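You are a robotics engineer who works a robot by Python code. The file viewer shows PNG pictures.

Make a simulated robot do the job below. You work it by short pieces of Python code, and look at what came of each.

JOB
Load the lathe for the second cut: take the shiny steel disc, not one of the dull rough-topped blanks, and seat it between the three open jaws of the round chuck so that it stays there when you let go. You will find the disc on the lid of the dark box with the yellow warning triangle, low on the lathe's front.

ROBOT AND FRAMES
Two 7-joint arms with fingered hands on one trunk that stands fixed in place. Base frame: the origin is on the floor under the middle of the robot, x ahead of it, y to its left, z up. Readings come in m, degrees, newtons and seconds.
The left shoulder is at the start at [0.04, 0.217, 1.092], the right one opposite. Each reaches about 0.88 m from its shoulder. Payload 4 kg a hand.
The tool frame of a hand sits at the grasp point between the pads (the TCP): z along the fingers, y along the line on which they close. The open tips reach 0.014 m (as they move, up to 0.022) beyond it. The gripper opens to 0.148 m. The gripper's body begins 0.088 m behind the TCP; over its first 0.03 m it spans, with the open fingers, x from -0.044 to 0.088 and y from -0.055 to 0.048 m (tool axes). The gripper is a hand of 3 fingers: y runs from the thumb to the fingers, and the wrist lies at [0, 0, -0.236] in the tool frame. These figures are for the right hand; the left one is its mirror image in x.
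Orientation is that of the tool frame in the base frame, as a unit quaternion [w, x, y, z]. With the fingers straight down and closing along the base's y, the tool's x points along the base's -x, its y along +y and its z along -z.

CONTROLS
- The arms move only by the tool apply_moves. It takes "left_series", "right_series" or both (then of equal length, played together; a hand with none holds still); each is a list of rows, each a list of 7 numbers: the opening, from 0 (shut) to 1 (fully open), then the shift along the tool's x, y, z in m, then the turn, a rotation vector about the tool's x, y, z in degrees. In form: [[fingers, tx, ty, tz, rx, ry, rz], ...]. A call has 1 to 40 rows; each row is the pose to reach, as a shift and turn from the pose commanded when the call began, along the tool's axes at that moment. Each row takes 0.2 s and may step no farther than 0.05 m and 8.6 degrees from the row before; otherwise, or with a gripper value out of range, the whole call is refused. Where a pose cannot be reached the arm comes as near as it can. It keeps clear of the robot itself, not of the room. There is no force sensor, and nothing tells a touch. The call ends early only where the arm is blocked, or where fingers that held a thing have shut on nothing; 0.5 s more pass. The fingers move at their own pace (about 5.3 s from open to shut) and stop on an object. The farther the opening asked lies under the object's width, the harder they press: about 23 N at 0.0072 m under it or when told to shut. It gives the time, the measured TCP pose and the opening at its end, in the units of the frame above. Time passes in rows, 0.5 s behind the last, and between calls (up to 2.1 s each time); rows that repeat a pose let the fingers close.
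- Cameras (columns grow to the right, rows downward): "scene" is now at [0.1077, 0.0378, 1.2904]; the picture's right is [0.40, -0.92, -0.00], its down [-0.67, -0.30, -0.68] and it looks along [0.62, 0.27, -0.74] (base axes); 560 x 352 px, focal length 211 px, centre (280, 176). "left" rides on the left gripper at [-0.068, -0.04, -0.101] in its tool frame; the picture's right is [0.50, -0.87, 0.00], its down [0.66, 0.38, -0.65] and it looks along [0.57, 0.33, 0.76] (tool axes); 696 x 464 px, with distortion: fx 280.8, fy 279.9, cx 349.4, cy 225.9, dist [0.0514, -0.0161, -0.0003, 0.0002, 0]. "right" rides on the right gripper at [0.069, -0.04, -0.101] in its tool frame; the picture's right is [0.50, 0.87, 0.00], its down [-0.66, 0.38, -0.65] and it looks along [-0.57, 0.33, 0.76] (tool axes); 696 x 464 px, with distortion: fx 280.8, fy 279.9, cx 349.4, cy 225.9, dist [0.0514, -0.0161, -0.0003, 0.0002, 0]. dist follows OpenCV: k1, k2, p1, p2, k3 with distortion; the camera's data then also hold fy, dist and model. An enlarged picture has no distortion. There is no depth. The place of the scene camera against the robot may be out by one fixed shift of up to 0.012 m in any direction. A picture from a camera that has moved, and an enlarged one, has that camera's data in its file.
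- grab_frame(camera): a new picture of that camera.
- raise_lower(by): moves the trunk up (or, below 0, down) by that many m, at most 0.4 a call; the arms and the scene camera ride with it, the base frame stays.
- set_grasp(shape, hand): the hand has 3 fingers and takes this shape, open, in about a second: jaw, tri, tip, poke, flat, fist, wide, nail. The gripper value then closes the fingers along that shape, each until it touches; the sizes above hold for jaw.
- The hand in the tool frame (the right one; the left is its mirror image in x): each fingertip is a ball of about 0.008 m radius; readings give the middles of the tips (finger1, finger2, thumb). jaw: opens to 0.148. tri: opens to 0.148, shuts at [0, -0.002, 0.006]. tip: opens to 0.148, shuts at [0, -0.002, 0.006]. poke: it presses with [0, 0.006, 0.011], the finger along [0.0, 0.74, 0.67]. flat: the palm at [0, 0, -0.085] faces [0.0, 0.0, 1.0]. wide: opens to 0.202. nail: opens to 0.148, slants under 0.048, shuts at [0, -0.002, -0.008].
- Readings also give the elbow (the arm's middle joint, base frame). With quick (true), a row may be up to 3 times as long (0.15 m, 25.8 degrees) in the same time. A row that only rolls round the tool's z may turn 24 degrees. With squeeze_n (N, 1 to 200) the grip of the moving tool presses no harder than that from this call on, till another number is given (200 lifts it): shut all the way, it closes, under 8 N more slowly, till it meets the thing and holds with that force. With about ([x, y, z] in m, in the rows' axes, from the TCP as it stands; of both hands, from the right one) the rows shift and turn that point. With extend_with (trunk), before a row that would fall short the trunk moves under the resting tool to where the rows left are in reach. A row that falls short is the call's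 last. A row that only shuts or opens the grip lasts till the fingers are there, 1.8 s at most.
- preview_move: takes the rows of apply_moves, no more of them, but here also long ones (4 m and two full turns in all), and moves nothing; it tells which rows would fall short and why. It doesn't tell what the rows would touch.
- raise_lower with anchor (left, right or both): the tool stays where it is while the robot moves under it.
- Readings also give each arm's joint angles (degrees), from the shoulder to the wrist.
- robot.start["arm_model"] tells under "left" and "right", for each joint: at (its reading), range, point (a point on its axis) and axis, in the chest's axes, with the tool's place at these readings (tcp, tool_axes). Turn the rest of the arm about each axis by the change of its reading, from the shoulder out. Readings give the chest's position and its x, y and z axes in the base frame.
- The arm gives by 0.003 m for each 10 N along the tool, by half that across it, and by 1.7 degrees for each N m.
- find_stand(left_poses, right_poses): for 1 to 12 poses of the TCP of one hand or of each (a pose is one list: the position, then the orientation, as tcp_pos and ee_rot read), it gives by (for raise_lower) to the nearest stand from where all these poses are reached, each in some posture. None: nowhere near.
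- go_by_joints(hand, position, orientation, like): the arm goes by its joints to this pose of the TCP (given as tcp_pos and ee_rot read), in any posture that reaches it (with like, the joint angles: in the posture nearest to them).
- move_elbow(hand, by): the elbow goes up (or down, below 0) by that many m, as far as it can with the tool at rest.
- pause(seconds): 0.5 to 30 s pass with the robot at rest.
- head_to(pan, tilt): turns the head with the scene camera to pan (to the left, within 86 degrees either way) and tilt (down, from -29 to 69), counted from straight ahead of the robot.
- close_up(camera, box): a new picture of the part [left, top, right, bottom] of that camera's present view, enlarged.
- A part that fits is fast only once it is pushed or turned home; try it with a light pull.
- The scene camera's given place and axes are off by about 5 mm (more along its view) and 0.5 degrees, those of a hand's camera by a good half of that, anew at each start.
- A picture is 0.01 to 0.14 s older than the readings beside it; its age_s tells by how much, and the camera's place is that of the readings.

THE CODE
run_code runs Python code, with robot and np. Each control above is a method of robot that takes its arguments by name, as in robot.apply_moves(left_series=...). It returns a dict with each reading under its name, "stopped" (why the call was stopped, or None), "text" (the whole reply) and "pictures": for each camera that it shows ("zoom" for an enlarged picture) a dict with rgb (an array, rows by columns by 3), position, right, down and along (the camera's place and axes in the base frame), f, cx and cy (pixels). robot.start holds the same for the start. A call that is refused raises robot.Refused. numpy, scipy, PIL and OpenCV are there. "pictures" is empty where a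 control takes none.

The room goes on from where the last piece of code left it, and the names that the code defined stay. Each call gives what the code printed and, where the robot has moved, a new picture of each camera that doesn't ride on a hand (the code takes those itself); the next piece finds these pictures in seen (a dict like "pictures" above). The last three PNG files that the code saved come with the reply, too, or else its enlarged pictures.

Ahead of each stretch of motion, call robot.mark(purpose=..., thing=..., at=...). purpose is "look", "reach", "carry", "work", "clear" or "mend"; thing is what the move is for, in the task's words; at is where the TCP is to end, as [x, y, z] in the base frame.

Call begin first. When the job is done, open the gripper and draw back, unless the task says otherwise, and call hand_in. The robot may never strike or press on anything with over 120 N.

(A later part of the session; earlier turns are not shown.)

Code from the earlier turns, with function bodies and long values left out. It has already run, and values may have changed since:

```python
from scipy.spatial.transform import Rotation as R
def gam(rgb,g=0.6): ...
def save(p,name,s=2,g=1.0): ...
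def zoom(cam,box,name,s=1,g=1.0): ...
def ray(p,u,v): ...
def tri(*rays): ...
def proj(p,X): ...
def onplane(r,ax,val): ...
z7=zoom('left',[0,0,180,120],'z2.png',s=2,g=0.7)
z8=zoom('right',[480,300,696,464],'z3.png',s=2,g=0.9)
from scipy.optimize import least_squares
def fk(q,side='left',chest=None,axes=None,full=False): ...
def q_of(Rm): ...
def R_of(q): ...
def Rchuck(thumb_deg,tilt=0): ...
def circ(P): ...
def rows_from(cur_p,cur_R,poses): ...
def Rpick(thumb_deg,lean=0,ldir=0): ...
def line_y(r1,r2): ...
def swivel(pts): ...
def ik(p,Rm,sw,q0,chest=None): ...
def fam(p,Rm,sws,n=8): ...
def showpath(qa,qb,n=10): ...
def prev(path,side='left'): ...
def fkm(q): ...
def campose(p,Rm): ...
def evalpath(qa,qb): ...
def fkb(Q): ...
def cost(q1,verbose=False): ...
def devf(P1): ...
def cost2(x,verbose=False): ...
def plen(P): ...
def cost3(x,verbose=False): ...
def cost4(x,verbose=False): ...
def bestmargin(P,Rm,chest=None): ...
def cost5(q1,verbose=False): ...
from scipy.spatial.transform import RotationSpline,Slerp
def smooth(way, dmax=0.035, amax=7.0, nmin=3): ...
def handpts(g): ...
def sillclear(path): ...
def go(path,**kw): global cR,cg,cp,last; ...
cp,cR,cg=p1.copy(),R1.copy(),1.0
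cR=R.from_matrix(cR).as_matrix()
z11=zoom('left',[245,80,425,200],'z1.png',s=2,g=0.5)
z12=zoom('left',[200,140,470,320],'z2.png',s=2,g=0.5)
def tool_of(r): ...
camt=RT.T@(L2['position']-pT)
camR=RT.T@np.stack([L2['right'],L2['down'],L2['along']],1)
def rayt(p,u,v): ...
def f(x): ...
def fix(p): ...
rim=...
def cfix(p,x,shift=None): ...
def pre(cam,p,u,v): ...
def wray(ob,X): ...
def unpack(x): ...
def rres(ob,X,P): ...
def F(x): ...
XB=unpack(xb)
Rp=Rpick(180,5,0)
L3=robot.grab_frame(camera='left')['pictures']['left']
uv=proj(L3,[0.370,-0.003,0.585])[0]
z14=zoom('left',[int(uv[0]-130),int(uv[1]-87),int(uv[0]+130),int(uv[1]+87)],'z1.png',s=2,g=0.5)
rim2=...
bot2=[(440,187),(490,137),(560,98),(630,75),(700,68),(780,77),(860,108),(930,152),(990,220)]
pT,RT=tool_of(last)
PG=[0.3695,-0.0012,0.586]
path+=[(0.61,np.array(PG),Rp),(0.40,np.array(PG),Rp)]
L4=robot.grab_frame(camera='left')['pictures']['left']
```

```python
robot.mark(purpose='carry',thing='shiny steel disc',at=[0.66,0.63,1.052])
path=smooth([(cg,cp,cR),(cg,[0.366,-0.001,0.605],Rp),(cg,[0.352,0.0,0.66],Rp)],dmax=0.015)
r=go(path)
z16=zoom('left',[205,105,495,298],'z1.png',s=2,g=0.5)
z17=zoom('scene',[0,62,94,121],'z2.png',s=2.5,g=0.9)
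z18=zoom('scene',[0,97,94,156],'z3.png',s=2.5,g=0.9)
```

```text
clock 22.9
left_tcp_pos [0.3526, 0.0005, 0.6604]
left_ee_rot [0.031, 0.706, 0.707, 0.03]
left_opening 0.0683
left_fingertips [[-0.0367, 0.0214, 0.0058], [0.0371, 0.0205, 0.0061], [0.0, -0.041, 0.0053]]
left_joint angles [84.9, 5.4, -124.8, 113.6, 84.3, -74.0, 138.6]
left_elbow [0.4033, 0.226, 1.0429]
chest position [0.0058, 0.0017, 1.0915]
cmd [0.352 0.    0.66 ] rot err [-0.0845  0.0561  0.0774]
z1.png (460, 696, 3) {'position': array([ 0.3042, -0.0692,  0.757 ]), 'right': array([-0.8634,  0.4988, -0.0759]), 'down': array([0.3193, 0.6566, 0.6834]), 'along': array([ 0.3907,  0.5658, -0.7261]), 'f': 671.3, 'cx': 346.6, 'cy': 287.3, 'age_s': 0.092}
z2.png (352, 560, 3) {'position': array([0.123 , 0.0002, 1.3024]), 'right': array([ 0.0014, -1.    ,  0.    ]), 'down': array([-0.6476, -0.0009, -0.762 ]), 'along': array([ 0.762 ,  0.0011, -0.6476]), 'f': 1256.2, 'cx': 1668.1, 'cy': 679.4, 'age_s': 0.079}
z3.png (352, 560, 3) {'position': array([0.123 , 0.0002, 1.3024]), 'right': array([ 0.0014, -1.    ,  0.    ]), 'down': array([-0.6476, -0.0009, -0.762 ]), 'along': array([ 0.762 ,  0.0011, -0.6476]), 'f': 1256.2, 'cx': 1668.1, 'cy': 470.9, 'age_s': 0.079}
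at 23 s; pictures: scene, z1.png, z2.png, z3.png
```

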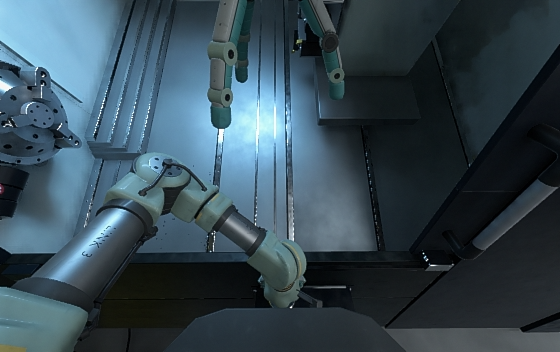

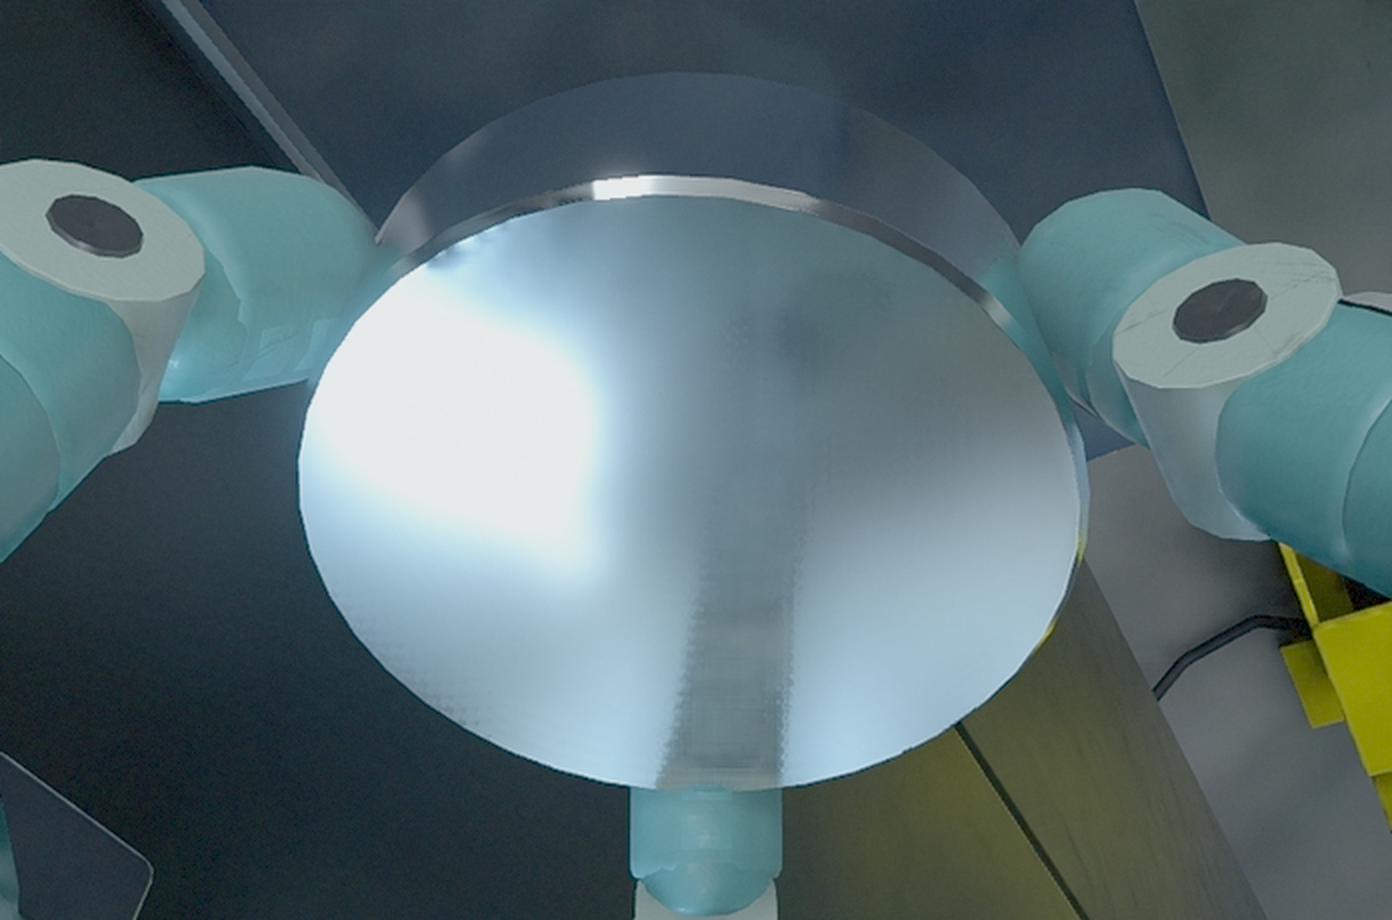

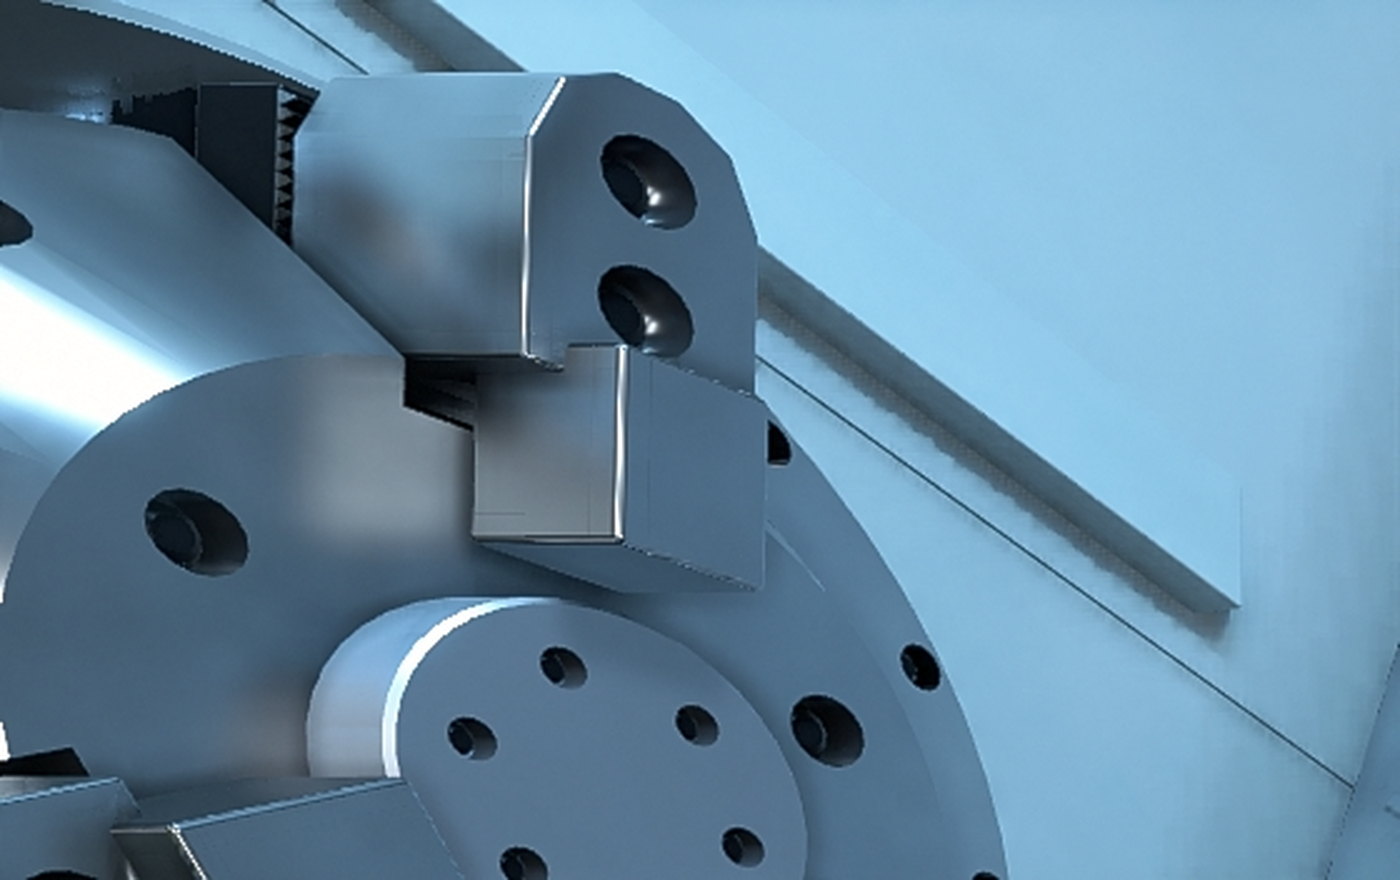

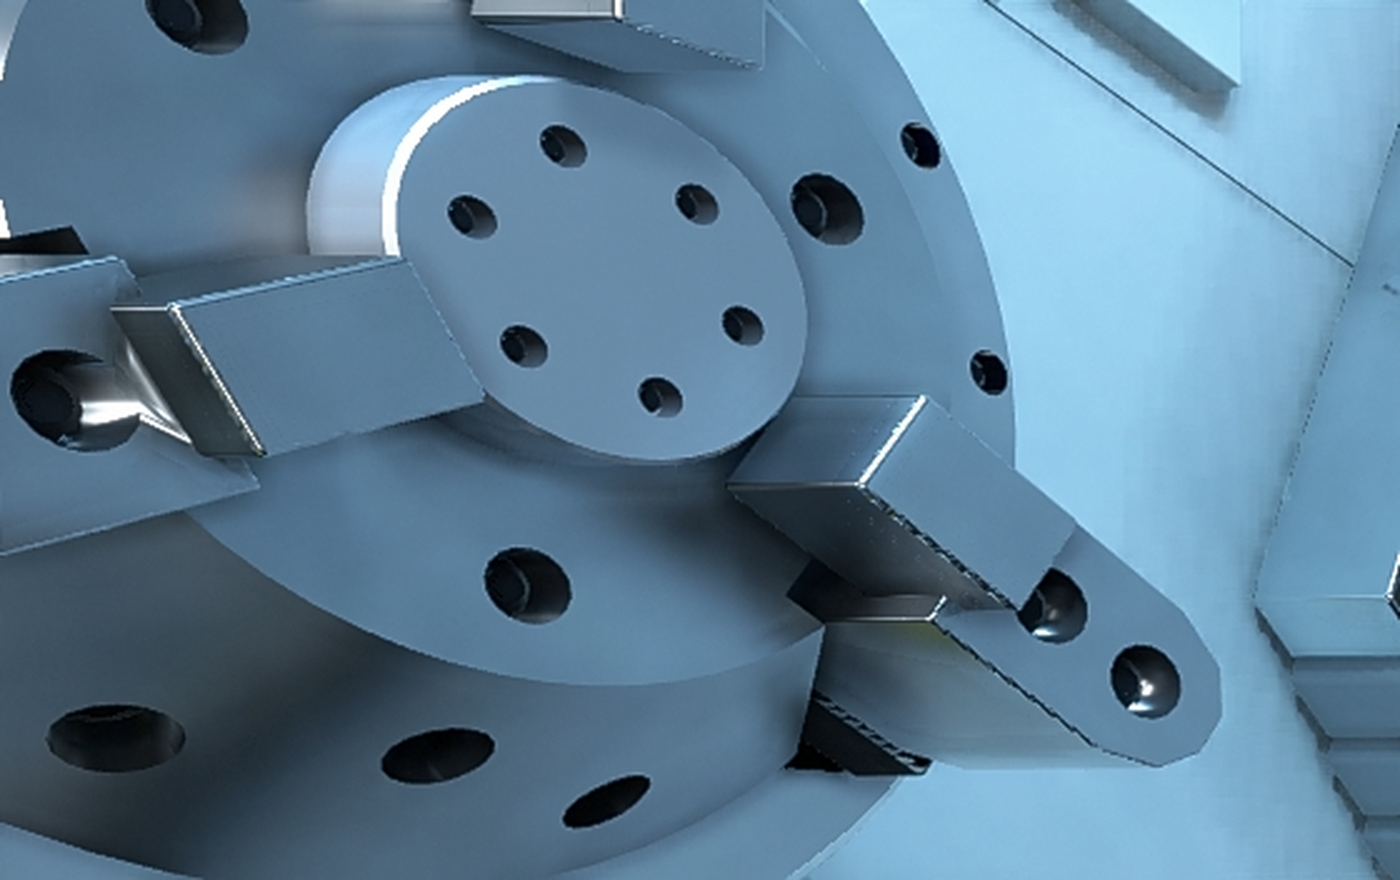

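```python
camt0=np.array([-0.0692,-0.0393,-0.1013])
def tray(p,u,v):
    return camt0+camR@XB['l'][0], camR@XB['l'][1]@camR.T@rayt(p,u,v)
def fitdisc(p,rimpts,botpts,rad=0.0355,s=2):
    rr=[tray(p,u/s,v/s) for u,v in rimpts];bb=[tray(p,u/s,v/s) for u,v in botpts]
    def f(x):
        n=np.r_[x[3],x[4],1];n/=np.linalg.norm(n);c=x[:3];out=[]
        for rs,cc in [(rr,c),(bb,c+n*x[5])]:
            for o,d in rs: out.append(np.linalg.norm(o+d*((cc-o)@n)/(d@n)-cc)-rad)
        return np.array(out)*1000
    so=least_squares(f,[0,0,0,0,-0.08,0.019],x_scale=[.001,.001,.001,.01,.01,.001]);x=so.x;n=np.r_[x[3],x[4],1];n/=np.linalg.norm(n)
    print('rim centre',x[:3],'axis deg',np.degrees(x[3:5]),'side',x[5],'rms',np.std(so.fun));return x[:3],n,x[5]
rim3=[(390,268),(450,225),(520,196),(593,180),(660,174),(740,179),(820,198),(900,232),(990,291),(1050,365),(1080,430),(1090,500),(1083,560),(1052,632),(1000,692),(950,726),(860,768),(790,785),(620,786),(520,754),(420,693),(340,605),(302,510),(298,450),(308,385)]
bot3=[(378,236),(405,194),(450,148),(520,106),(600,80),(690,71),(780,82),(850,105),(920,144),(980,197),(1017,245)]
for rad in [0.035,0.036]: dc,dn,dt=fitdisc(z16,rim3,bot3,rad)
dc,dn,dt=fitdisc(z16,rim3,bot3)
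# chuck model
def cpt(m,kind,k=0,sg=0):
    cx,cy,cz,ph,rin,rout,hw,dtip,dbase,rb1,rb2,rh,phh=m[:13]
    if kind=='hole': a=np.radians(phh-60*k);loc=np.array([rh*np.cos(a),0,rh*np.sin(a)])
    else:
        a=np.radians(ph+120*k);e=np.array([np.cos(a),0,np.sin(a)]);t=np.array([-np.sin(a),0,np.cos(a)])
        loc={'in':rin*e+sg*hw*t-[0,dtip,0],'out':rout*e+sg*hw*t-[0,dtip,0],'b1':rb1*e-[0,dbase,0],'b2':rb2*e-[0,dbase,0]}[kind]
    return np.array([cx,cy,cz])+loc
so_=lambda p,u,v:pre('s',p,u/2.5,v/2.5)
cobs=[(('hole',k,0),so_(z18,u,v)) for k,(u,v) in enumerate([(563.5,146),(697,204),(743.5,325.5),(660.5,397.5),(524,346),(472.5,217)])]
cobs+=[(('in',0,1),so_(z17,620,542)),(('in',0,-1),so_(z17,763,590)),(('out',0,1),so_(z17,624,344)),(('out',0,-1),so_(z17,767,400)),(('b2',0,0),so_(z17,649,182)),(('b1',0,0),so_(z17,646,312)),
(('in',1,-1),so_(z18,406,256)),(('in',1,1),so_(z18,487,400)),(('out',1,-1),so_(z18,171,306)),(('out',1,1),so_(z18,263,457)),(('b1',1,0),so_(z18,76,400)),
(('in',2,-1),so_(z18,860,486)),(('in',2,1),so_(z18,924,396)),(('out',2,-1),so_(z18,1015,611)),(('out',2,1),so_(z18,1077,524)),(('b2',2,0),so_(z18,1146,682)),
(('b2',1,0),pre('l',z7,223.5,137.5)),(('b1',1,0),pre('l',z7,121.5,14)),(('b2',2,0),pre('r',z8,120,95))]
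def fc(m):
    X=dict(XB);X['s']=(XB['s'][0],XB['s'][1]@R.from_rotvec(np.radians(m[13:16])).as_matrix(),XB['s'][2]);out=[m[13:16]/0.3]
    for key,ob in cobs:
        o,d=wray(ob,X);out.append(np.cross(cpt(m,*key)-o,d)/(0.0003 if ob[0]=='s' else 0.002))
    return np.concatenate(out)
m0=np.array([0.663,0.647,1.056,48,0.042,0.076,0.012,0.0135,0.003,0.089,0.113,0.022,70,0,0,0])
s=least_squares(fc,m0,x_scale=np.r_[[.001]*3,1,[.001]*8,1,1,1,1]);M=s.x;print(M,np.std(s.fun))
print('stop face',circ([onplane(wray(so_(z18,u,v),XB),1,M[1])[[0,2]] for u,v in [(398,220),(430,130),(540,82),(680,122),(780,225),(807,320),(770,420),(660,460),(540,428)]]))
```

```text
rim centre [-0.0036 -0.0013 -0.0059] axis deg [ 0.8302 -3.9789] side 0.018936914694412277 rms 0.2031617131457924
rim centre [-0.0017 -0.0002 -0.0033] axis deg [ 0.8302 -3.9789] side 0.019477969498491267 rms 0.2089663335222002
rim centre [-0.0027 -0.0007 -0.0046] axis deg [ 0.8302 -3.9789] side 0.01920744209246147 rms 0.2060640233334828
[ 0.668   0.6494  1.0536 47.9765  0.0419  0.0774  0.0119  0.0133  0.0038
  0.0888  0.1129  0.022  69.9917  0.0275  0.047  -0.0723] 0.3821993038156712
stop face (array([0.668 , 1.0542]), np.float64(0.032896031102319145), np.float64(0.00012618854028928055))
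at 23 s; pictures: none, as the robot has not moved
```

```python
dc,dn,dt=fitdisc(z16,rim3,bot3,0.0362)
def Rins(dn,thumb=228):
    # tool orientation that puts the disc axis along +y
    ax=np.cross(dn,[0,0,1.]);Rc=R.from_rotvec(ax/np.linalg.norm(ax)*np.arcsin(np.linalg.norm(ax))).as_matrix()
    return Rchuck(thumb,0)@Rc
RI=Rins(dn);print(RI@dn,RI[:,2])
back=dc+dn*(dt+0.0012)
PI=np.array([0.664,M[1],1.053])-RI@back;print(PI)
Ppre=PI-[0,0.08,0]
sl=Slerp([0,1],R.from_matrix([cR,RI]))
way=[(cg,cp,cR),(cg,[0.35,0.025,0.785],sl(0.06).as_matrix()),(cg,[0.43,0.14,0.865],sl(0.32).as_matrix()),(cg,[0.60,0.38,0.985],sl(0.75).as_matrix()),(cg,Ppre,RI)]
path=smooth(way,dmax=0.03,amax=6)
print(len(path),sillclear(path));t=prev(path+[(cg,PI,RI)]);print(t)
if t.startswith('every') and len(path)<=40:
    robot.mark(purpose='carry',thing='shiny steel disc',at=[float(v) for v in PI])
    r=go(path)
    L5=robot.grab_frame(camera='left')['pictures']['left'];save(L5,'left.png',2,0.8)
    z19=zoom('left',[205,105,495,298],'z1.png',s=2,g=0.8)
    z20=zoom('left',[205,0,495,193],'z2.png',s=2,g=0.8)
```

```text
rim centre [-0.0013  0.0001 -0.0027] axis deg [ 0.8302 -3.9789] side 0.019586180360377136 rms 0.2101272575309916
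[0. 1. 0.] [0.0571 0.9975 0.0418]
[0.6631 0.6314 1.054 ]
29 [0.018 0.022 0.022 0.029 0.034 0.044 0.05  0.059 0.07  0.083 0.091 0.103
 0.114 0.125 0.138 0.152 0.167 0.182 0.192 0.202 0.205 0.208 0.211 0.214
 0.218 0.222 0.227 0.229 0.23 ]
every row is in reach
clock 30.2
left_tcp_pos [0.6638, 0.5512, 1.0543]
left_ee_rot [-0.24, 0.267, 0.64, 0.68]
left_opening 0.0685
left_fingertips [[-0.0379, 0.0198, 0.0055], [0.0361, 0.0189, 0.006], [0.0001, -0.0415, 0.0062]]
left_joint angles [96.6, 27.2, -120.5, 47.8, 70.8, -128.8, 110.0]
left_elbow [0.3771, 0.3586, 1.1152]
chest position [0.0065, 0.0034, 1.091]
cmd [0.6631 0.5514 1.054 ] rot err [-0.1554  0.0256  0.0713]
z1.png (460, 696, 3) {'position': array([0.6821, 0.4515, 0.9758]), 'right': array([-0.9497,  0.0663, -0.306 ]), 'down': array([-0.2703, -0.6666,  0.6946]), 'along': array([-0.1579,  0.7425,  0.6511]), 'f': 671.3, 'cx': 346.6, 'cy': 287.3, 'age_s': 0.108}
z2.png (460, 696, 3) {'position': array([0.6821, 0.4515, 0.9758]), 'right': array([-0.9497,  0.0663, -0.306 ]), 'down': array([-0.2703, -0.6666,  0.6946]), 'along': array([-0.1579,  0.7425,  0.6511]), 'f': 682.6, 'cx': 346.6, 'cy': 537.6, 'age_s': 0.108}
at 30 s; pictures: scene, left.png, z1.png, z2.png
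```

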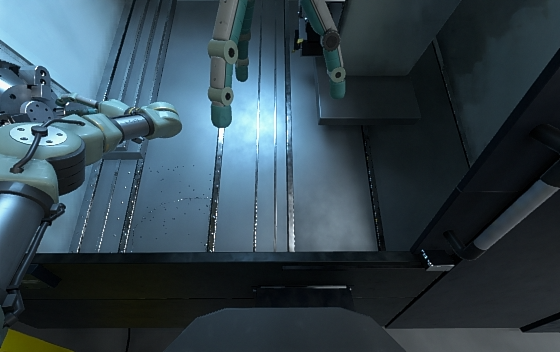

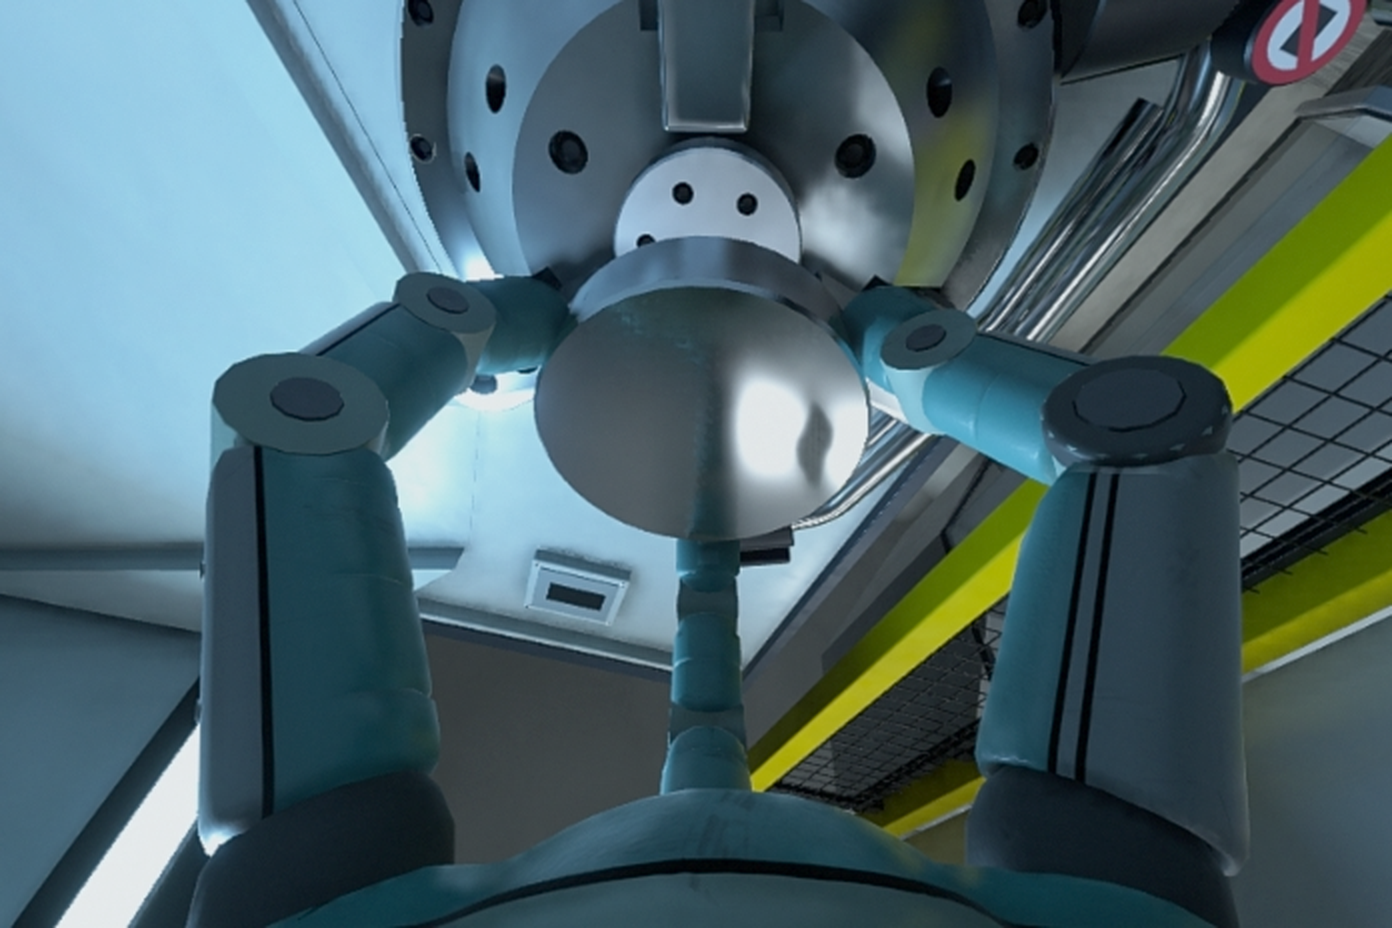

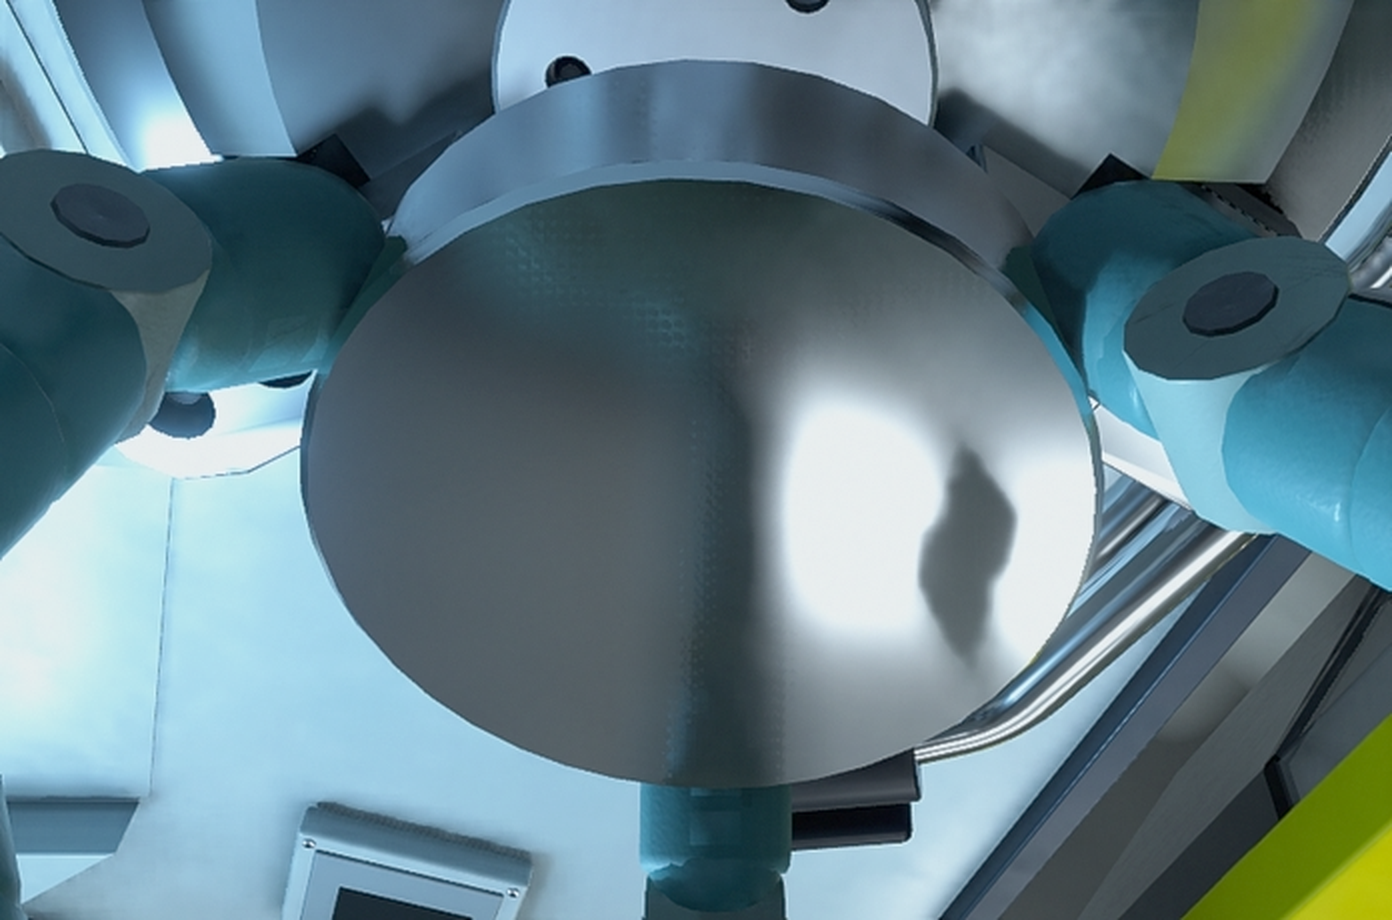

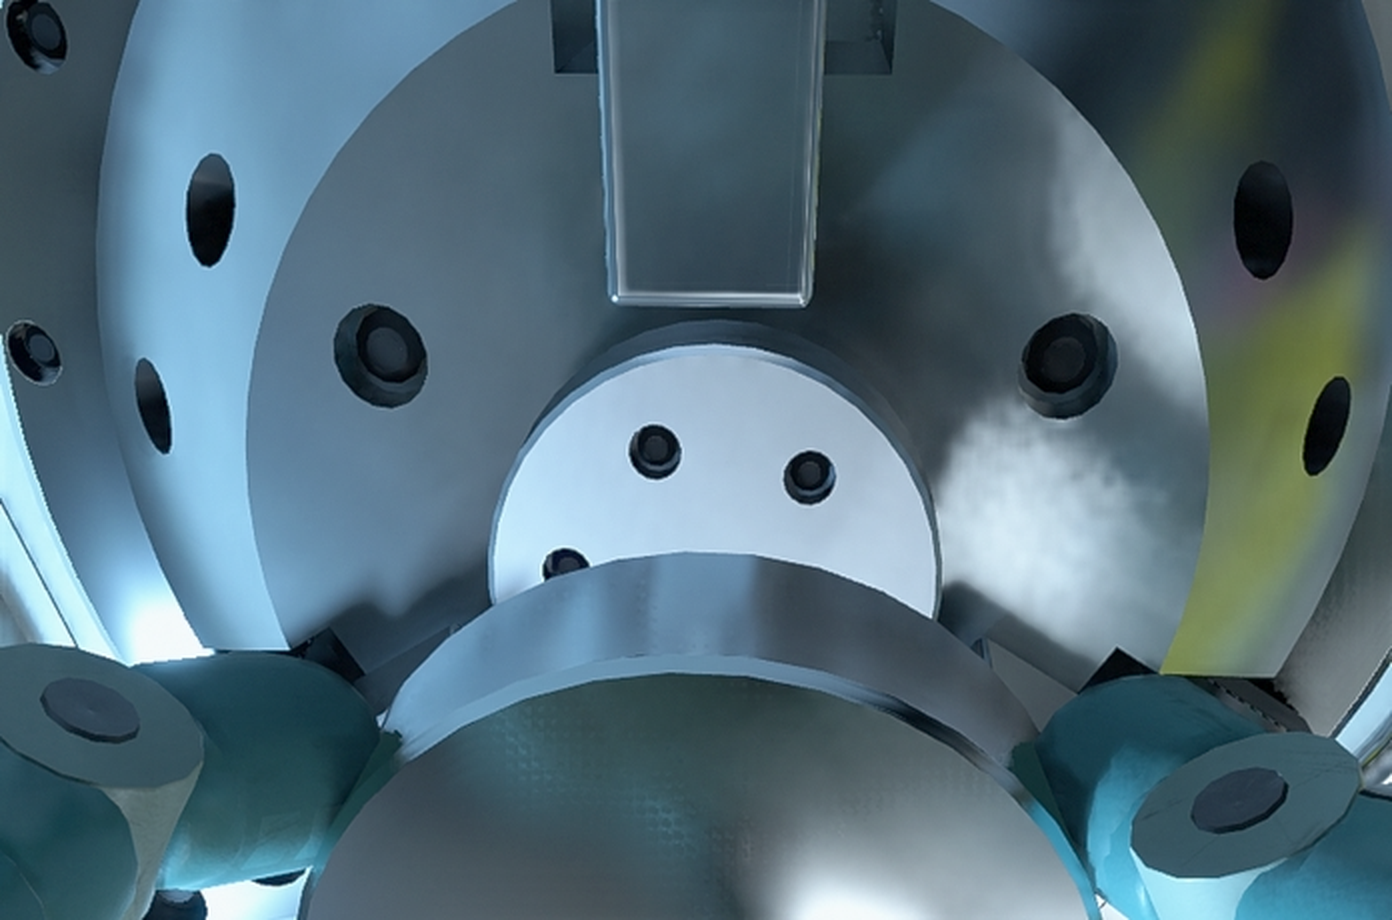

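```python
rim4=[(405,250),(460,210),(530,183),(600,166),(670,159),(750,163),(830,182),(910,218),(1000,278),(1060,350),(1092,415),(1103,480),(1095,555),(1065,625),(1015,685),(965,722),(880,763),(792,783),(640,782),(540,756),(430,692),(352,617),(312,530),(301,450),(315,375)]
bot4=[(395,215),(420,175),(480,123),(540,91),(610,69),(695,59),(790,69),(870,94),(935,129),(990,178),(1032,236)]
dc,dn,dt=fitdisc(z19,rim4,bot4,0.0362)
def cpt2(m,kind,k=0,sg=0):
    if kind=='fh':
        a=np.radians(m[3]+60+120*k);return m[:3]+np.array([m[16]*np.cos(a),m[17],m[16]*np.sin(a)])
    return cpt(m,kind,k,sg)
def lray(p,u,v,pT,RT):
    o,d=tray(p,u/2,v/2);return pT+RT@o,RT@d
pose5=(cp.copy(),R_of(last['left_ee_rot']))
sobs=cobs+[(('fh',0,0),so_(z17,197,532)),(('fh',1,0),so_(z18,528,585)),(('fh',2,0),so_(z18,828,209))]
lobs=[(('hole',2,0),(655,451.5)),(('hole',3,0),(809.5,477.5)),(('fh',2,0),(381,356)),(('fh',1,0),(1067.5,365.5)),(('in',2,1),(608,306)),(('in',2,-1),(812,307))]
lobs=[(k,lray(z20,u,v,*pose5)) for k,(u,v) in lobs]+[(('b2',0,0),lray(z19,184,413,*pose5))]
stoprim=[lray(z20,u,v,*pose5) for u,v in [(496,595),(499,525),(535,437),(610,368),(710,344),(810,368),(890,440),(928,520),(933,600)]]
stoprim_s=[so_(z18,u,v) for u,v in [(398,220),(430,130),(540,82),(680,122),(780,225),(807,320),(770,420),(660,460),(540,428)]]
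def fc2(m):
    X=dict(XB);X['s']=(XB['s'][0],XB['s'][1]@R.from_rotvec(np.radians(m[13:16])).as_matrix(),XB['s'][2]);out=[m[13:16]/0.4]
    for key,ob in sobs:
        o,d=wray(ob,X);out.append(np.cross(cpt2(m,*key)-o,d)/(0.0003 if ob[0]=='s' else 0.003))
    for key,(o,d) in lobs: out.append(np.cross(cpt2(m,*key)-o,d)/0.0003)
    out.append([(np.linalg.norm(onplane(rr,1,m[1])-m[:3])-m[18])/0.0003 for rr in stoprim+[wray(ob,X) for ob in stoprim_s]])
    return np.concatenate(out)
s=least_squares(fc2,np.r_[M[:16],0.06,0.015,0.033],x_scale=np.r_[[.001]*3,1,[.001]*8,1,1,1,1,.001,.001,.001]);M2=s.x;print(M2,np.std(s.fun));print(np.round(s.fun[-39:],1))
back=dc+dn*(dt+0.0012)
print('disc back centre now',pose5[0]+pose5[1]@back,'axis',pose5[1]@dn)
z21=zoom('scene',[0,75,110,145],'z1.png',s=2.5,g=0.8)
```

```text
rim centre [-0.0021 -0.0013 -0.0034] axis deg [ 1.0431 -4.1807] side 0.019637780720441884 rms 0.10989817807817019
[ 0.6664  0.6535  1.0555 48.6352  0.0418  0.0774  0.012   0.0134  0.0038
  0.0886  0.1127  0.0219 70.5474  0.4874 -0.1436 -0.471   0.0569  0.0141
  0.0331] 0.9470493128516366
[ 0.1  0.  -0.1  0.9  0.1 -0.  -1.4  0.2  0.2  1.5  0.3  0.7  1.3 -0.
 -0.1  0.7 -0.5  2.6  1.8 -3.2  3.2 -0.2 -0.4  1.1  3.2  3.   2.  -0.9
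 -1.7 -2.1 -1.6 -1.3 -0.4  0.1 -0.3 -0.5  0.7  0.  -0.6]
disc back centre now [0.6635 0.5689 1.0514] axis [-0.0063  1.     -0.0028]
z1.png (352, 560, 3) {'position': array([0.1243, 0.0028, 1.3013]), 'right': array([ 0.0014, -1.    ,  0.0021]), 'down': array([-0.6484, -0.0025, -0.7613]), 'along': array([ 0.7613, -0.0003, -0.6484]), 'f': 1060.4, 'cx': 1408.0, 'cy': 507.9, 'age_s': 0.095}
at 30 s; pictures: z1.png
```

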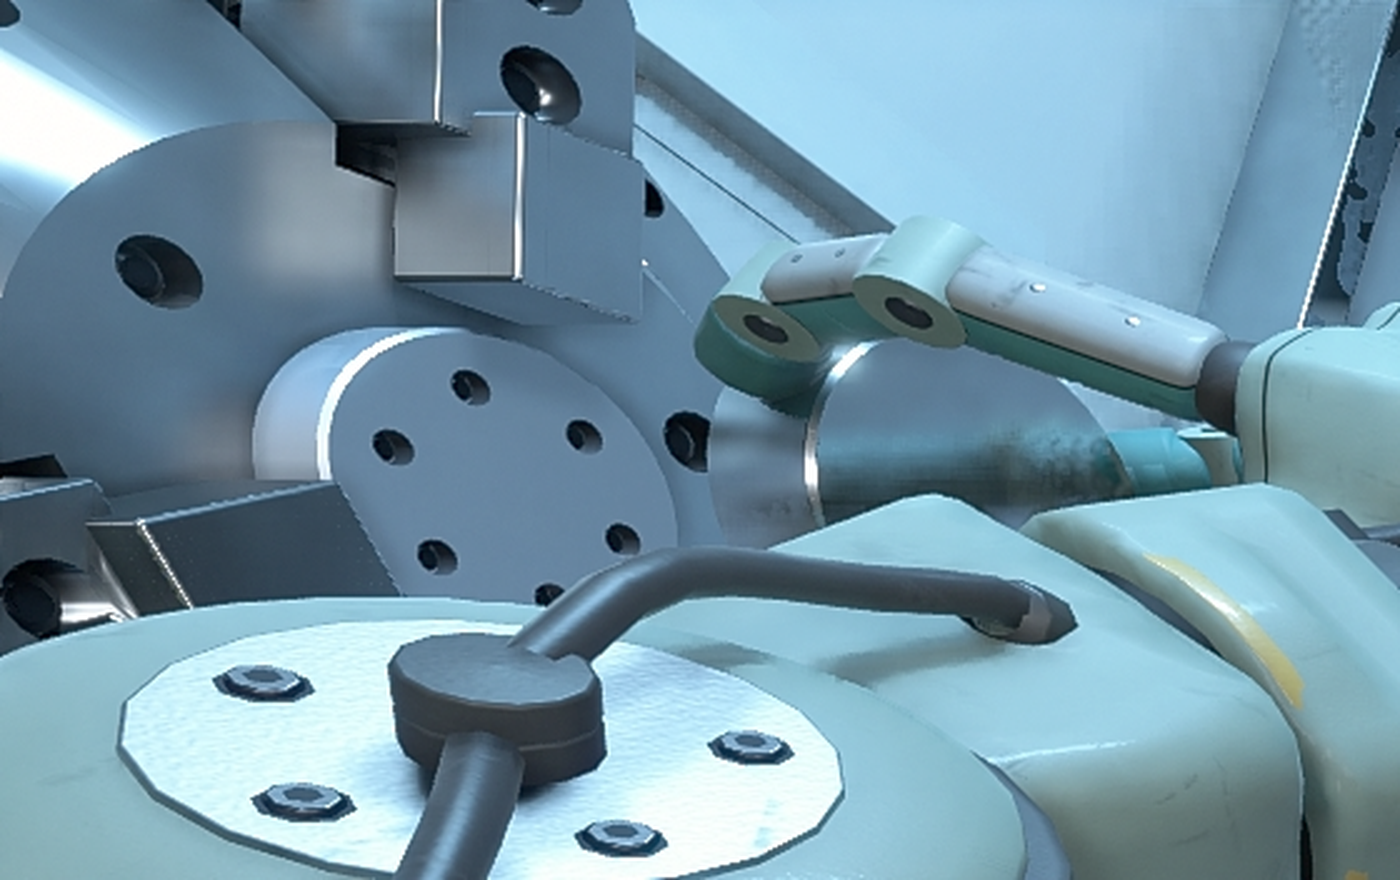

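```python
CH=M2[:3].copy()
tgt=np.array([CH[0]-0.001,CH[1]-0.024,CH[2]-0.001])
P=tgt-RI@back
path=smooth([(cg,cp,cR),(cg,P,RI)],dmax=0.015);print(prev(path))
robot.mark(purpose='carry',thing='shiny steel disc',at=[float(v) for v in P+[0,0.024,0]])
r=go(path)
pose6=(cp.copy(),R_of(last['left_ee_rot']))
z22=zoom('left',[205,105,495,298],'z1.png',s=2,g=0.8)
z23=zoom('left',[175,0,525,233],'z2.png',s=2,g=0.8)
z24=zoom('scene',[0,75,94,134],'z3.png',s=2.5,g=0.8)
```

```text
every row is in reach
clock 31.9
left_tcp_pos [0.6661, 0.6126, 1.0573]
left_ee_rot [-0.24, 0.267, 0.639, 0.68]
left_opening 0.0685
left_fingertips [[-0.0384, 0.0201, 0.0053], [0.0361, 0.0189, 0.006], [0.0001, -0.0415, 0.0062]]
left_joint angles [95.6, 29.0, -122.6, 38.7, 62.1, -112.7, 99.2]
left_elbow [0.3727, 0.3692, 1.109]
chest position [0.0066, 0.0037, 1.091]
cmd [0.665 0.612 1.057] rot err [-0.0775  0.0531  0.0407]
z1.png (460, 696, 3) {'position': array([0.6854, 0.5131, 0.978 ]), 'right': array([-0.95  ,  0.0641, -0.3058]), 'down': array([-0.2687, -0.6671,  0.6949]), 'along': array([-0.1595,  0.7422,  0.6508]), 'f': 671.3, 'cx': 346.6, 'cy': 287.3, 'age_s': 0.111}
z2.png (460, 696, 3) {'position': array([0.6854, 0.5131, 0.978 ]), 'right': array([-0.95  ,  0.0641, -0.3058]), 'down': array([-0.2687, -0.6671,  0.6949]), 'along': array([-0.1595,  0.7422,  0.6508]), 'f': 566.5, 'cx': 346.9, 'cy': 445.4, 'age_s': 0.111}
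z3.png (352, 560, 3) {'position': array([0.1244, 0.0032, 1.3013]), 'right': array([ 0.0014, -1.    ,  0.0024]), 'down': array([-0.6484, -0.0027, -0.7613]), 'along': array([ 0.7613, -0.0005, -0.6484]), 'f': 1256.2, 'cx': 1668.1, 'cy': 602.0, 'age_s': 0.098}
at 32 s; pictures: scene, z1.png, z2.png, z3.png
```

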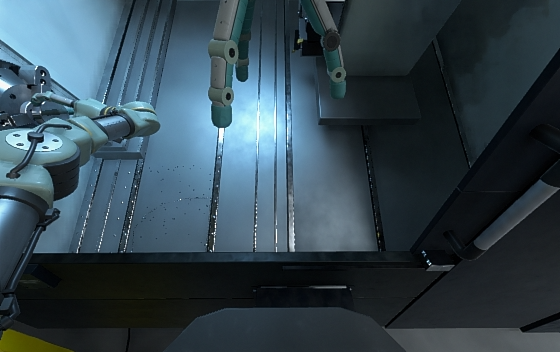

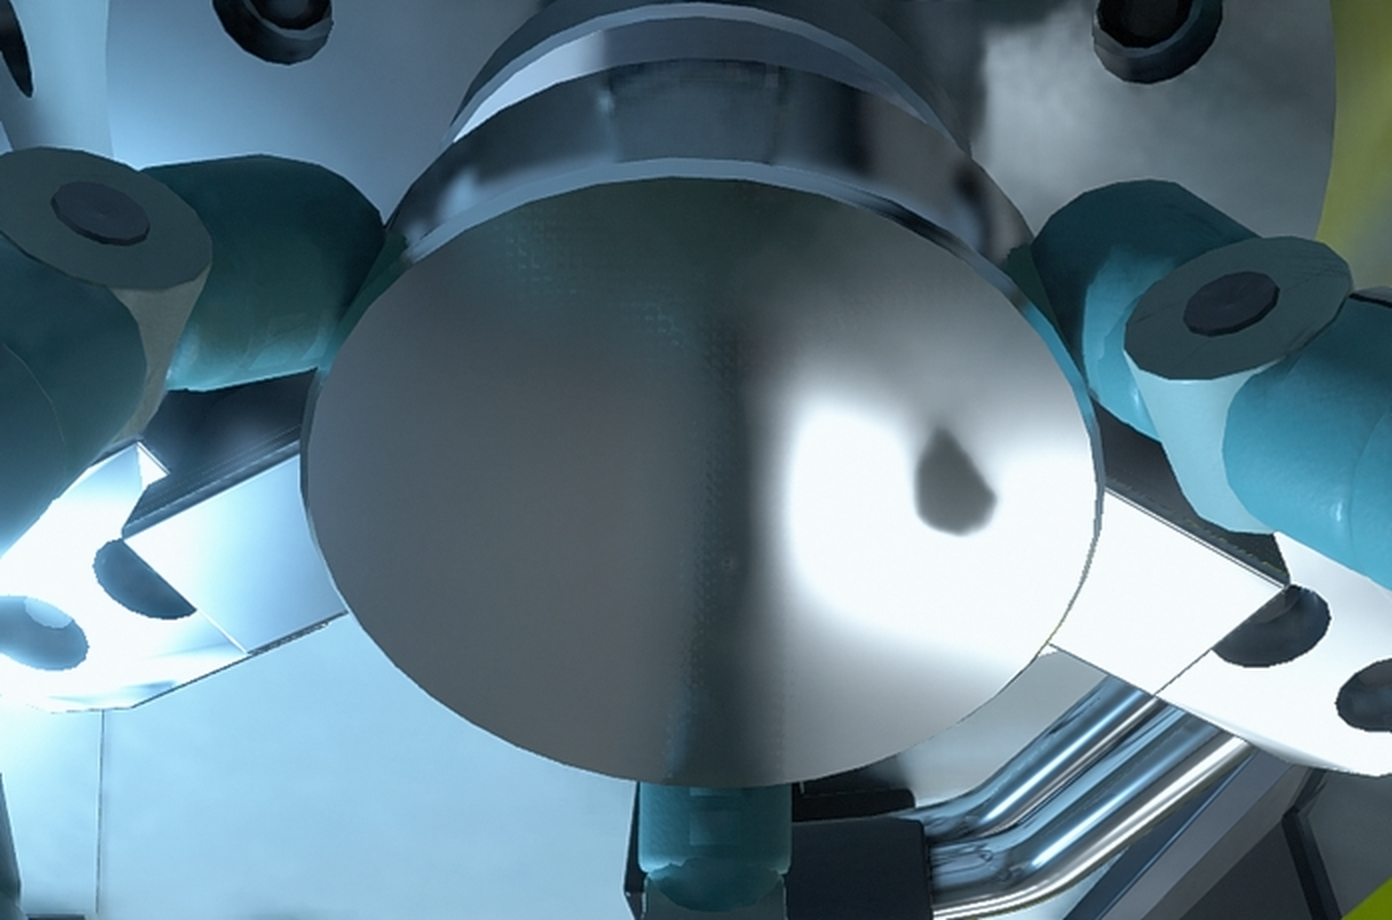

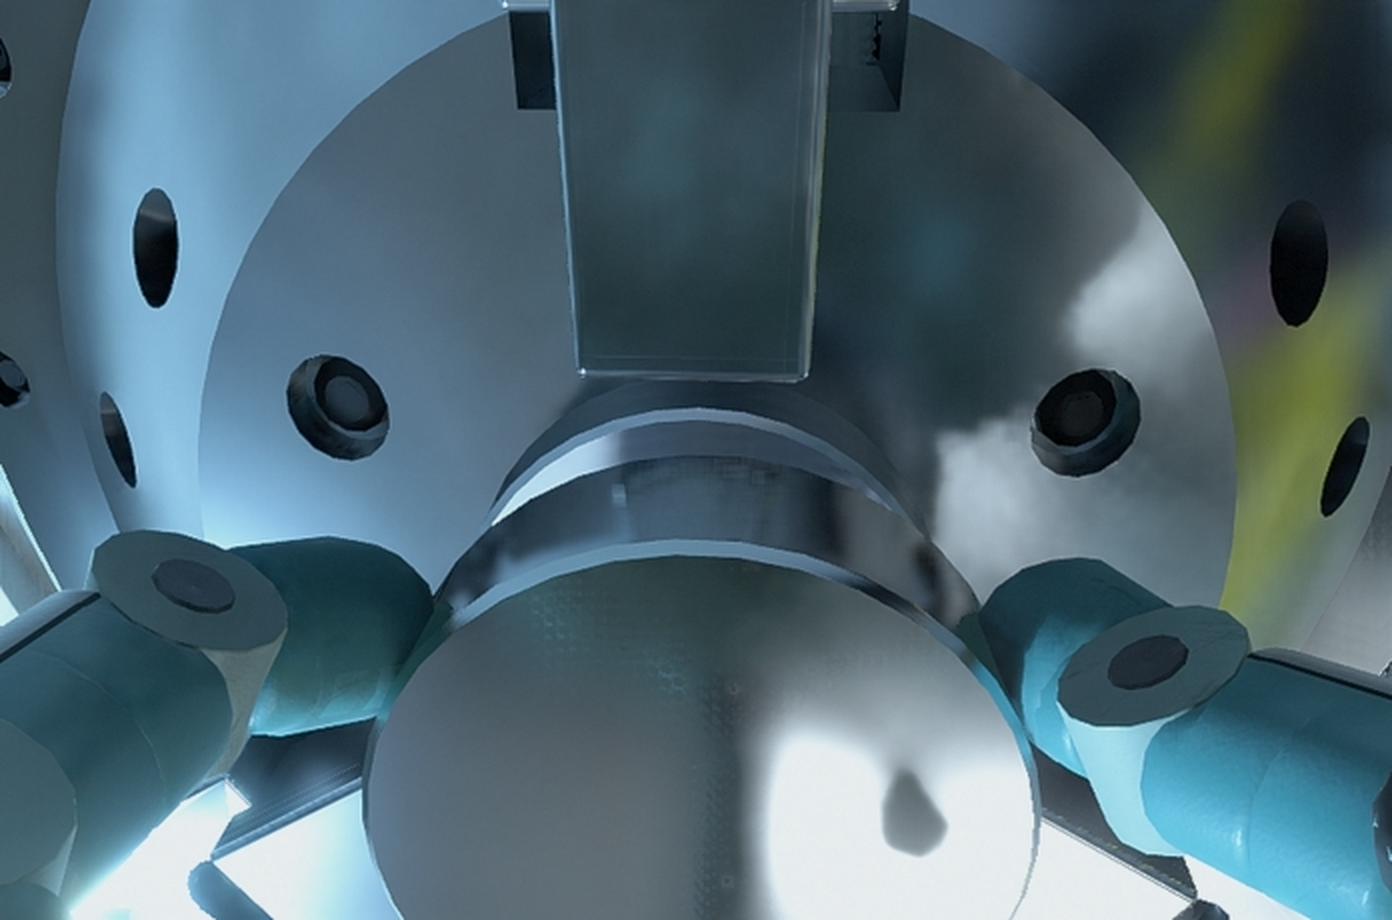

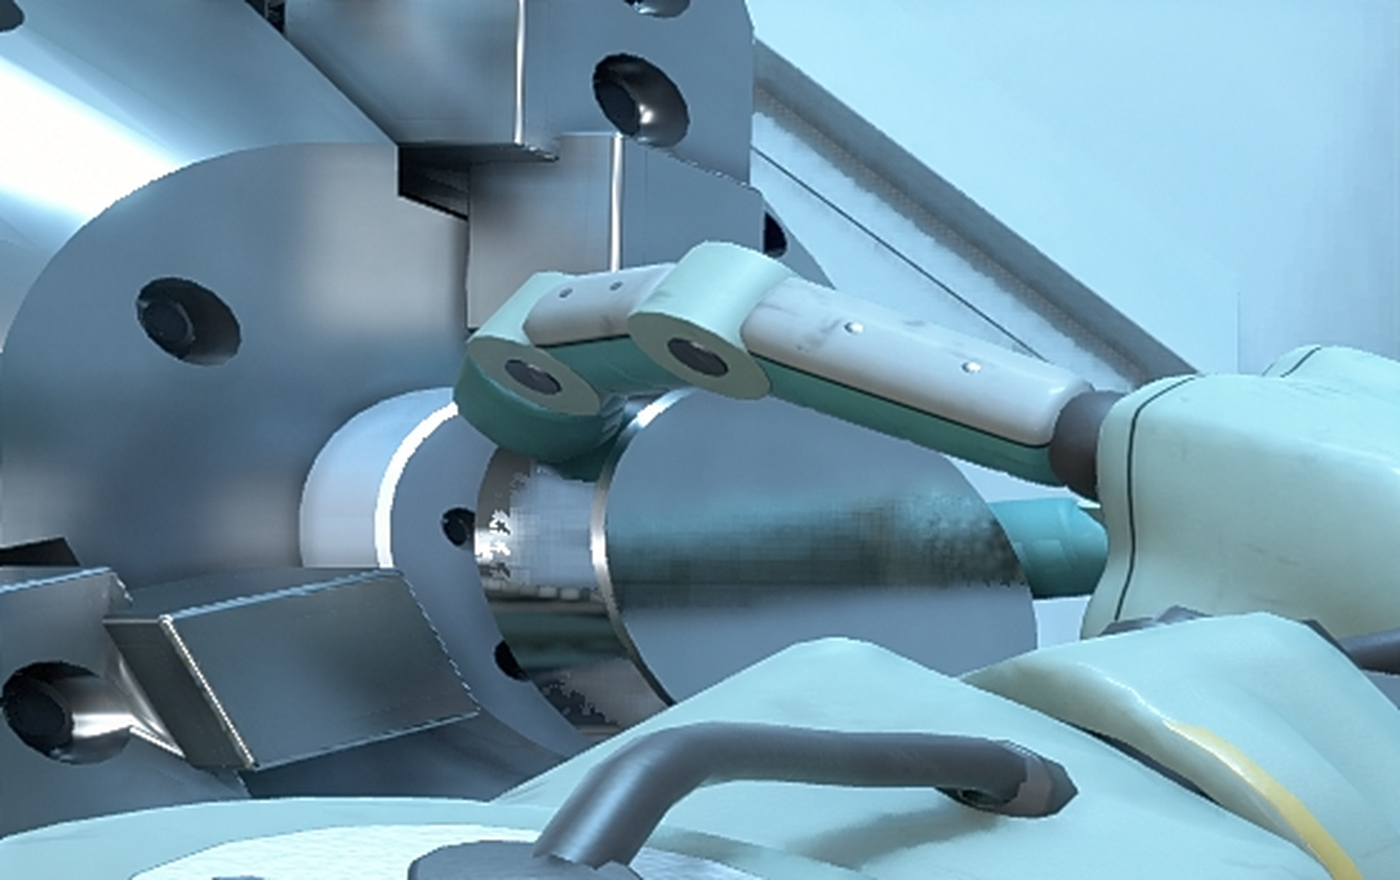

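```python
MC=M2.copy();MC[:3]=0;MC[3]=48;MC[12]=70
def camd(p,u,v,s):
    return pre('x',p,u/s,v/s)[3]
def pnp(p,obs,s,sigpos,rimpts=[]):
    # camera pose in the chuck's frame (origin: middle of the stop's face)
    Cw=np.stack([p['right'],p['down'],p['along']],1);Cw=R.from_matrix(Cw).as_matrix();o0=p['position']-CH
    DD=[(cpt2(MC,*k),camd(pp,u,v,s)) for k,pp,(u,v) in obs];RRm=[camd(pp,u,v,s) for pp,(u,v) in rimpts]
    def f(x):
        o=o0+x[:3];C=R.from_rotvec(np.radians(x[3:])).as_matrix()@Cw
        return np.concatenate([x[:3]/sigpos,x[3:]/1.0]+[np.cross(P-o,C@d)/0.0002 for P,d in DD]+[[(np.linalg.norm(onplane((o,C@d),1,0))-MC[18])/0.0003 for d in RRm]])
    so=least_squares(f,np.zeros(6),x_scale=[.001]*3+[1]*3);x=so.x
    print('pnp',x,'rms',np.std(so.fun[6:])*0.2)
    return o0+x[:3],R.from_rotvec(np.radians(x[3:])).as_matrix()@Cw
cl=pnp(z22,[(('out',0,-1),z22,(123,536)),(('out',0,1),z22,(247,656)),(('out',1,1),z22,(1287,585)),(('out',1,-1),z22,(1156,697)),(('in',2,1),z23,(576,378)),(('in',2,-1),z23,(810,382)),(('fh',2,0),z23,(338.5,407.5)),(('fh',1,0),z23,(1085.5,422.5))],2,0.005,[(z23,q) for q in [(500,518),(560,463),(630,429),(700,421),(770,431),(840,465),(890,508)]])
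cs=pnp(z24,[(('fh',0,0),z24,(189,321.5)),(('b1',0,0),z24,(641.5,100)),(('out',0,1),z24,(618,132)),(('out',0,-1),z24,(762,188)),(('in',1,-1),z24,(398,567)),(('in',1,1),z24,(480,713)),(('out',1,-1),z24,(163,618)),(('out',1,1),z24,(255,769))],2.5,0.005,[(z24,q) for q in [(391,530),(422,442)]])
def fit2(views,rad=None,x0=None):
    def f(x):
        n=np.array([x[3],1,x[4]]);n/=np.linalg.norm(n);out=[];rd=rad or x[6]
        for (o,C),p,s,kind,pts,w in views:
            cc,r_={'rim':(x[:3]-n*x[5],rd),'back':(x[:3],rd),'face':(x[:3]-n*(x[5]+0.0012),rd-0.0012)}[kind]
            for u,v in pts:
                d=C@camd(p,u,v,s);out.append(w*(np.linalg.norm(o+d*((cc-o)@n)/(d@n)-cc)-r_))
        return np.array(out)*1000
    so=least_squares(f,x0 if x0 is not None else [0,-0.02,0,0,0,0.0196,0.036],x_scale=[.001]*3+[.01]*2+[.001]*2);x=so.x
    print('back-edge centre',x[:3],'tilt deg',np.degrees(x[3:5]),'side',x[5],'rad',rad or x[6],'rms',np.std(so.fun));return x
rim5=[(u,v-1) for u,v in rim4];bot5=[(u,v-1) for u,v in bot4]
xd=fit2([(cl,z22,2,'rim',rim5,1),(cl,z22,2,'back',bot5,1),(cs,z24,2.5,'back',[(497,447),(480,485),(474,540),(485,605),(515,668),(550,714),(590,747)],1),(cs,z24,2.5,'rim',[(645,410),(610,455),(590,535),(602,605),(630,662),(665,705)],1),(cs,z24,2.5,'face',[(606,535),(680,398),(965,462),(1000,515),(1028,580),(1038,640)],1)])
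```

```text
pnp [-0.0016  0.0019 -0.003   0.0217 -0.0407 -0.0045] rms 0.2147801008074678
pnp [0.005  0.0028 0.0004 0.1704 0.4896 0.1268] rms 0.15641550578342464
back-edge centre [-0.002  -0.0212 -0.0004] tilt deg [0.9881 0.1734] side 0.02059003029297059 rad 0.037444862774355 rms 0.4012715140310414
at 32 s; pictures: none, as the robot has not moved
```

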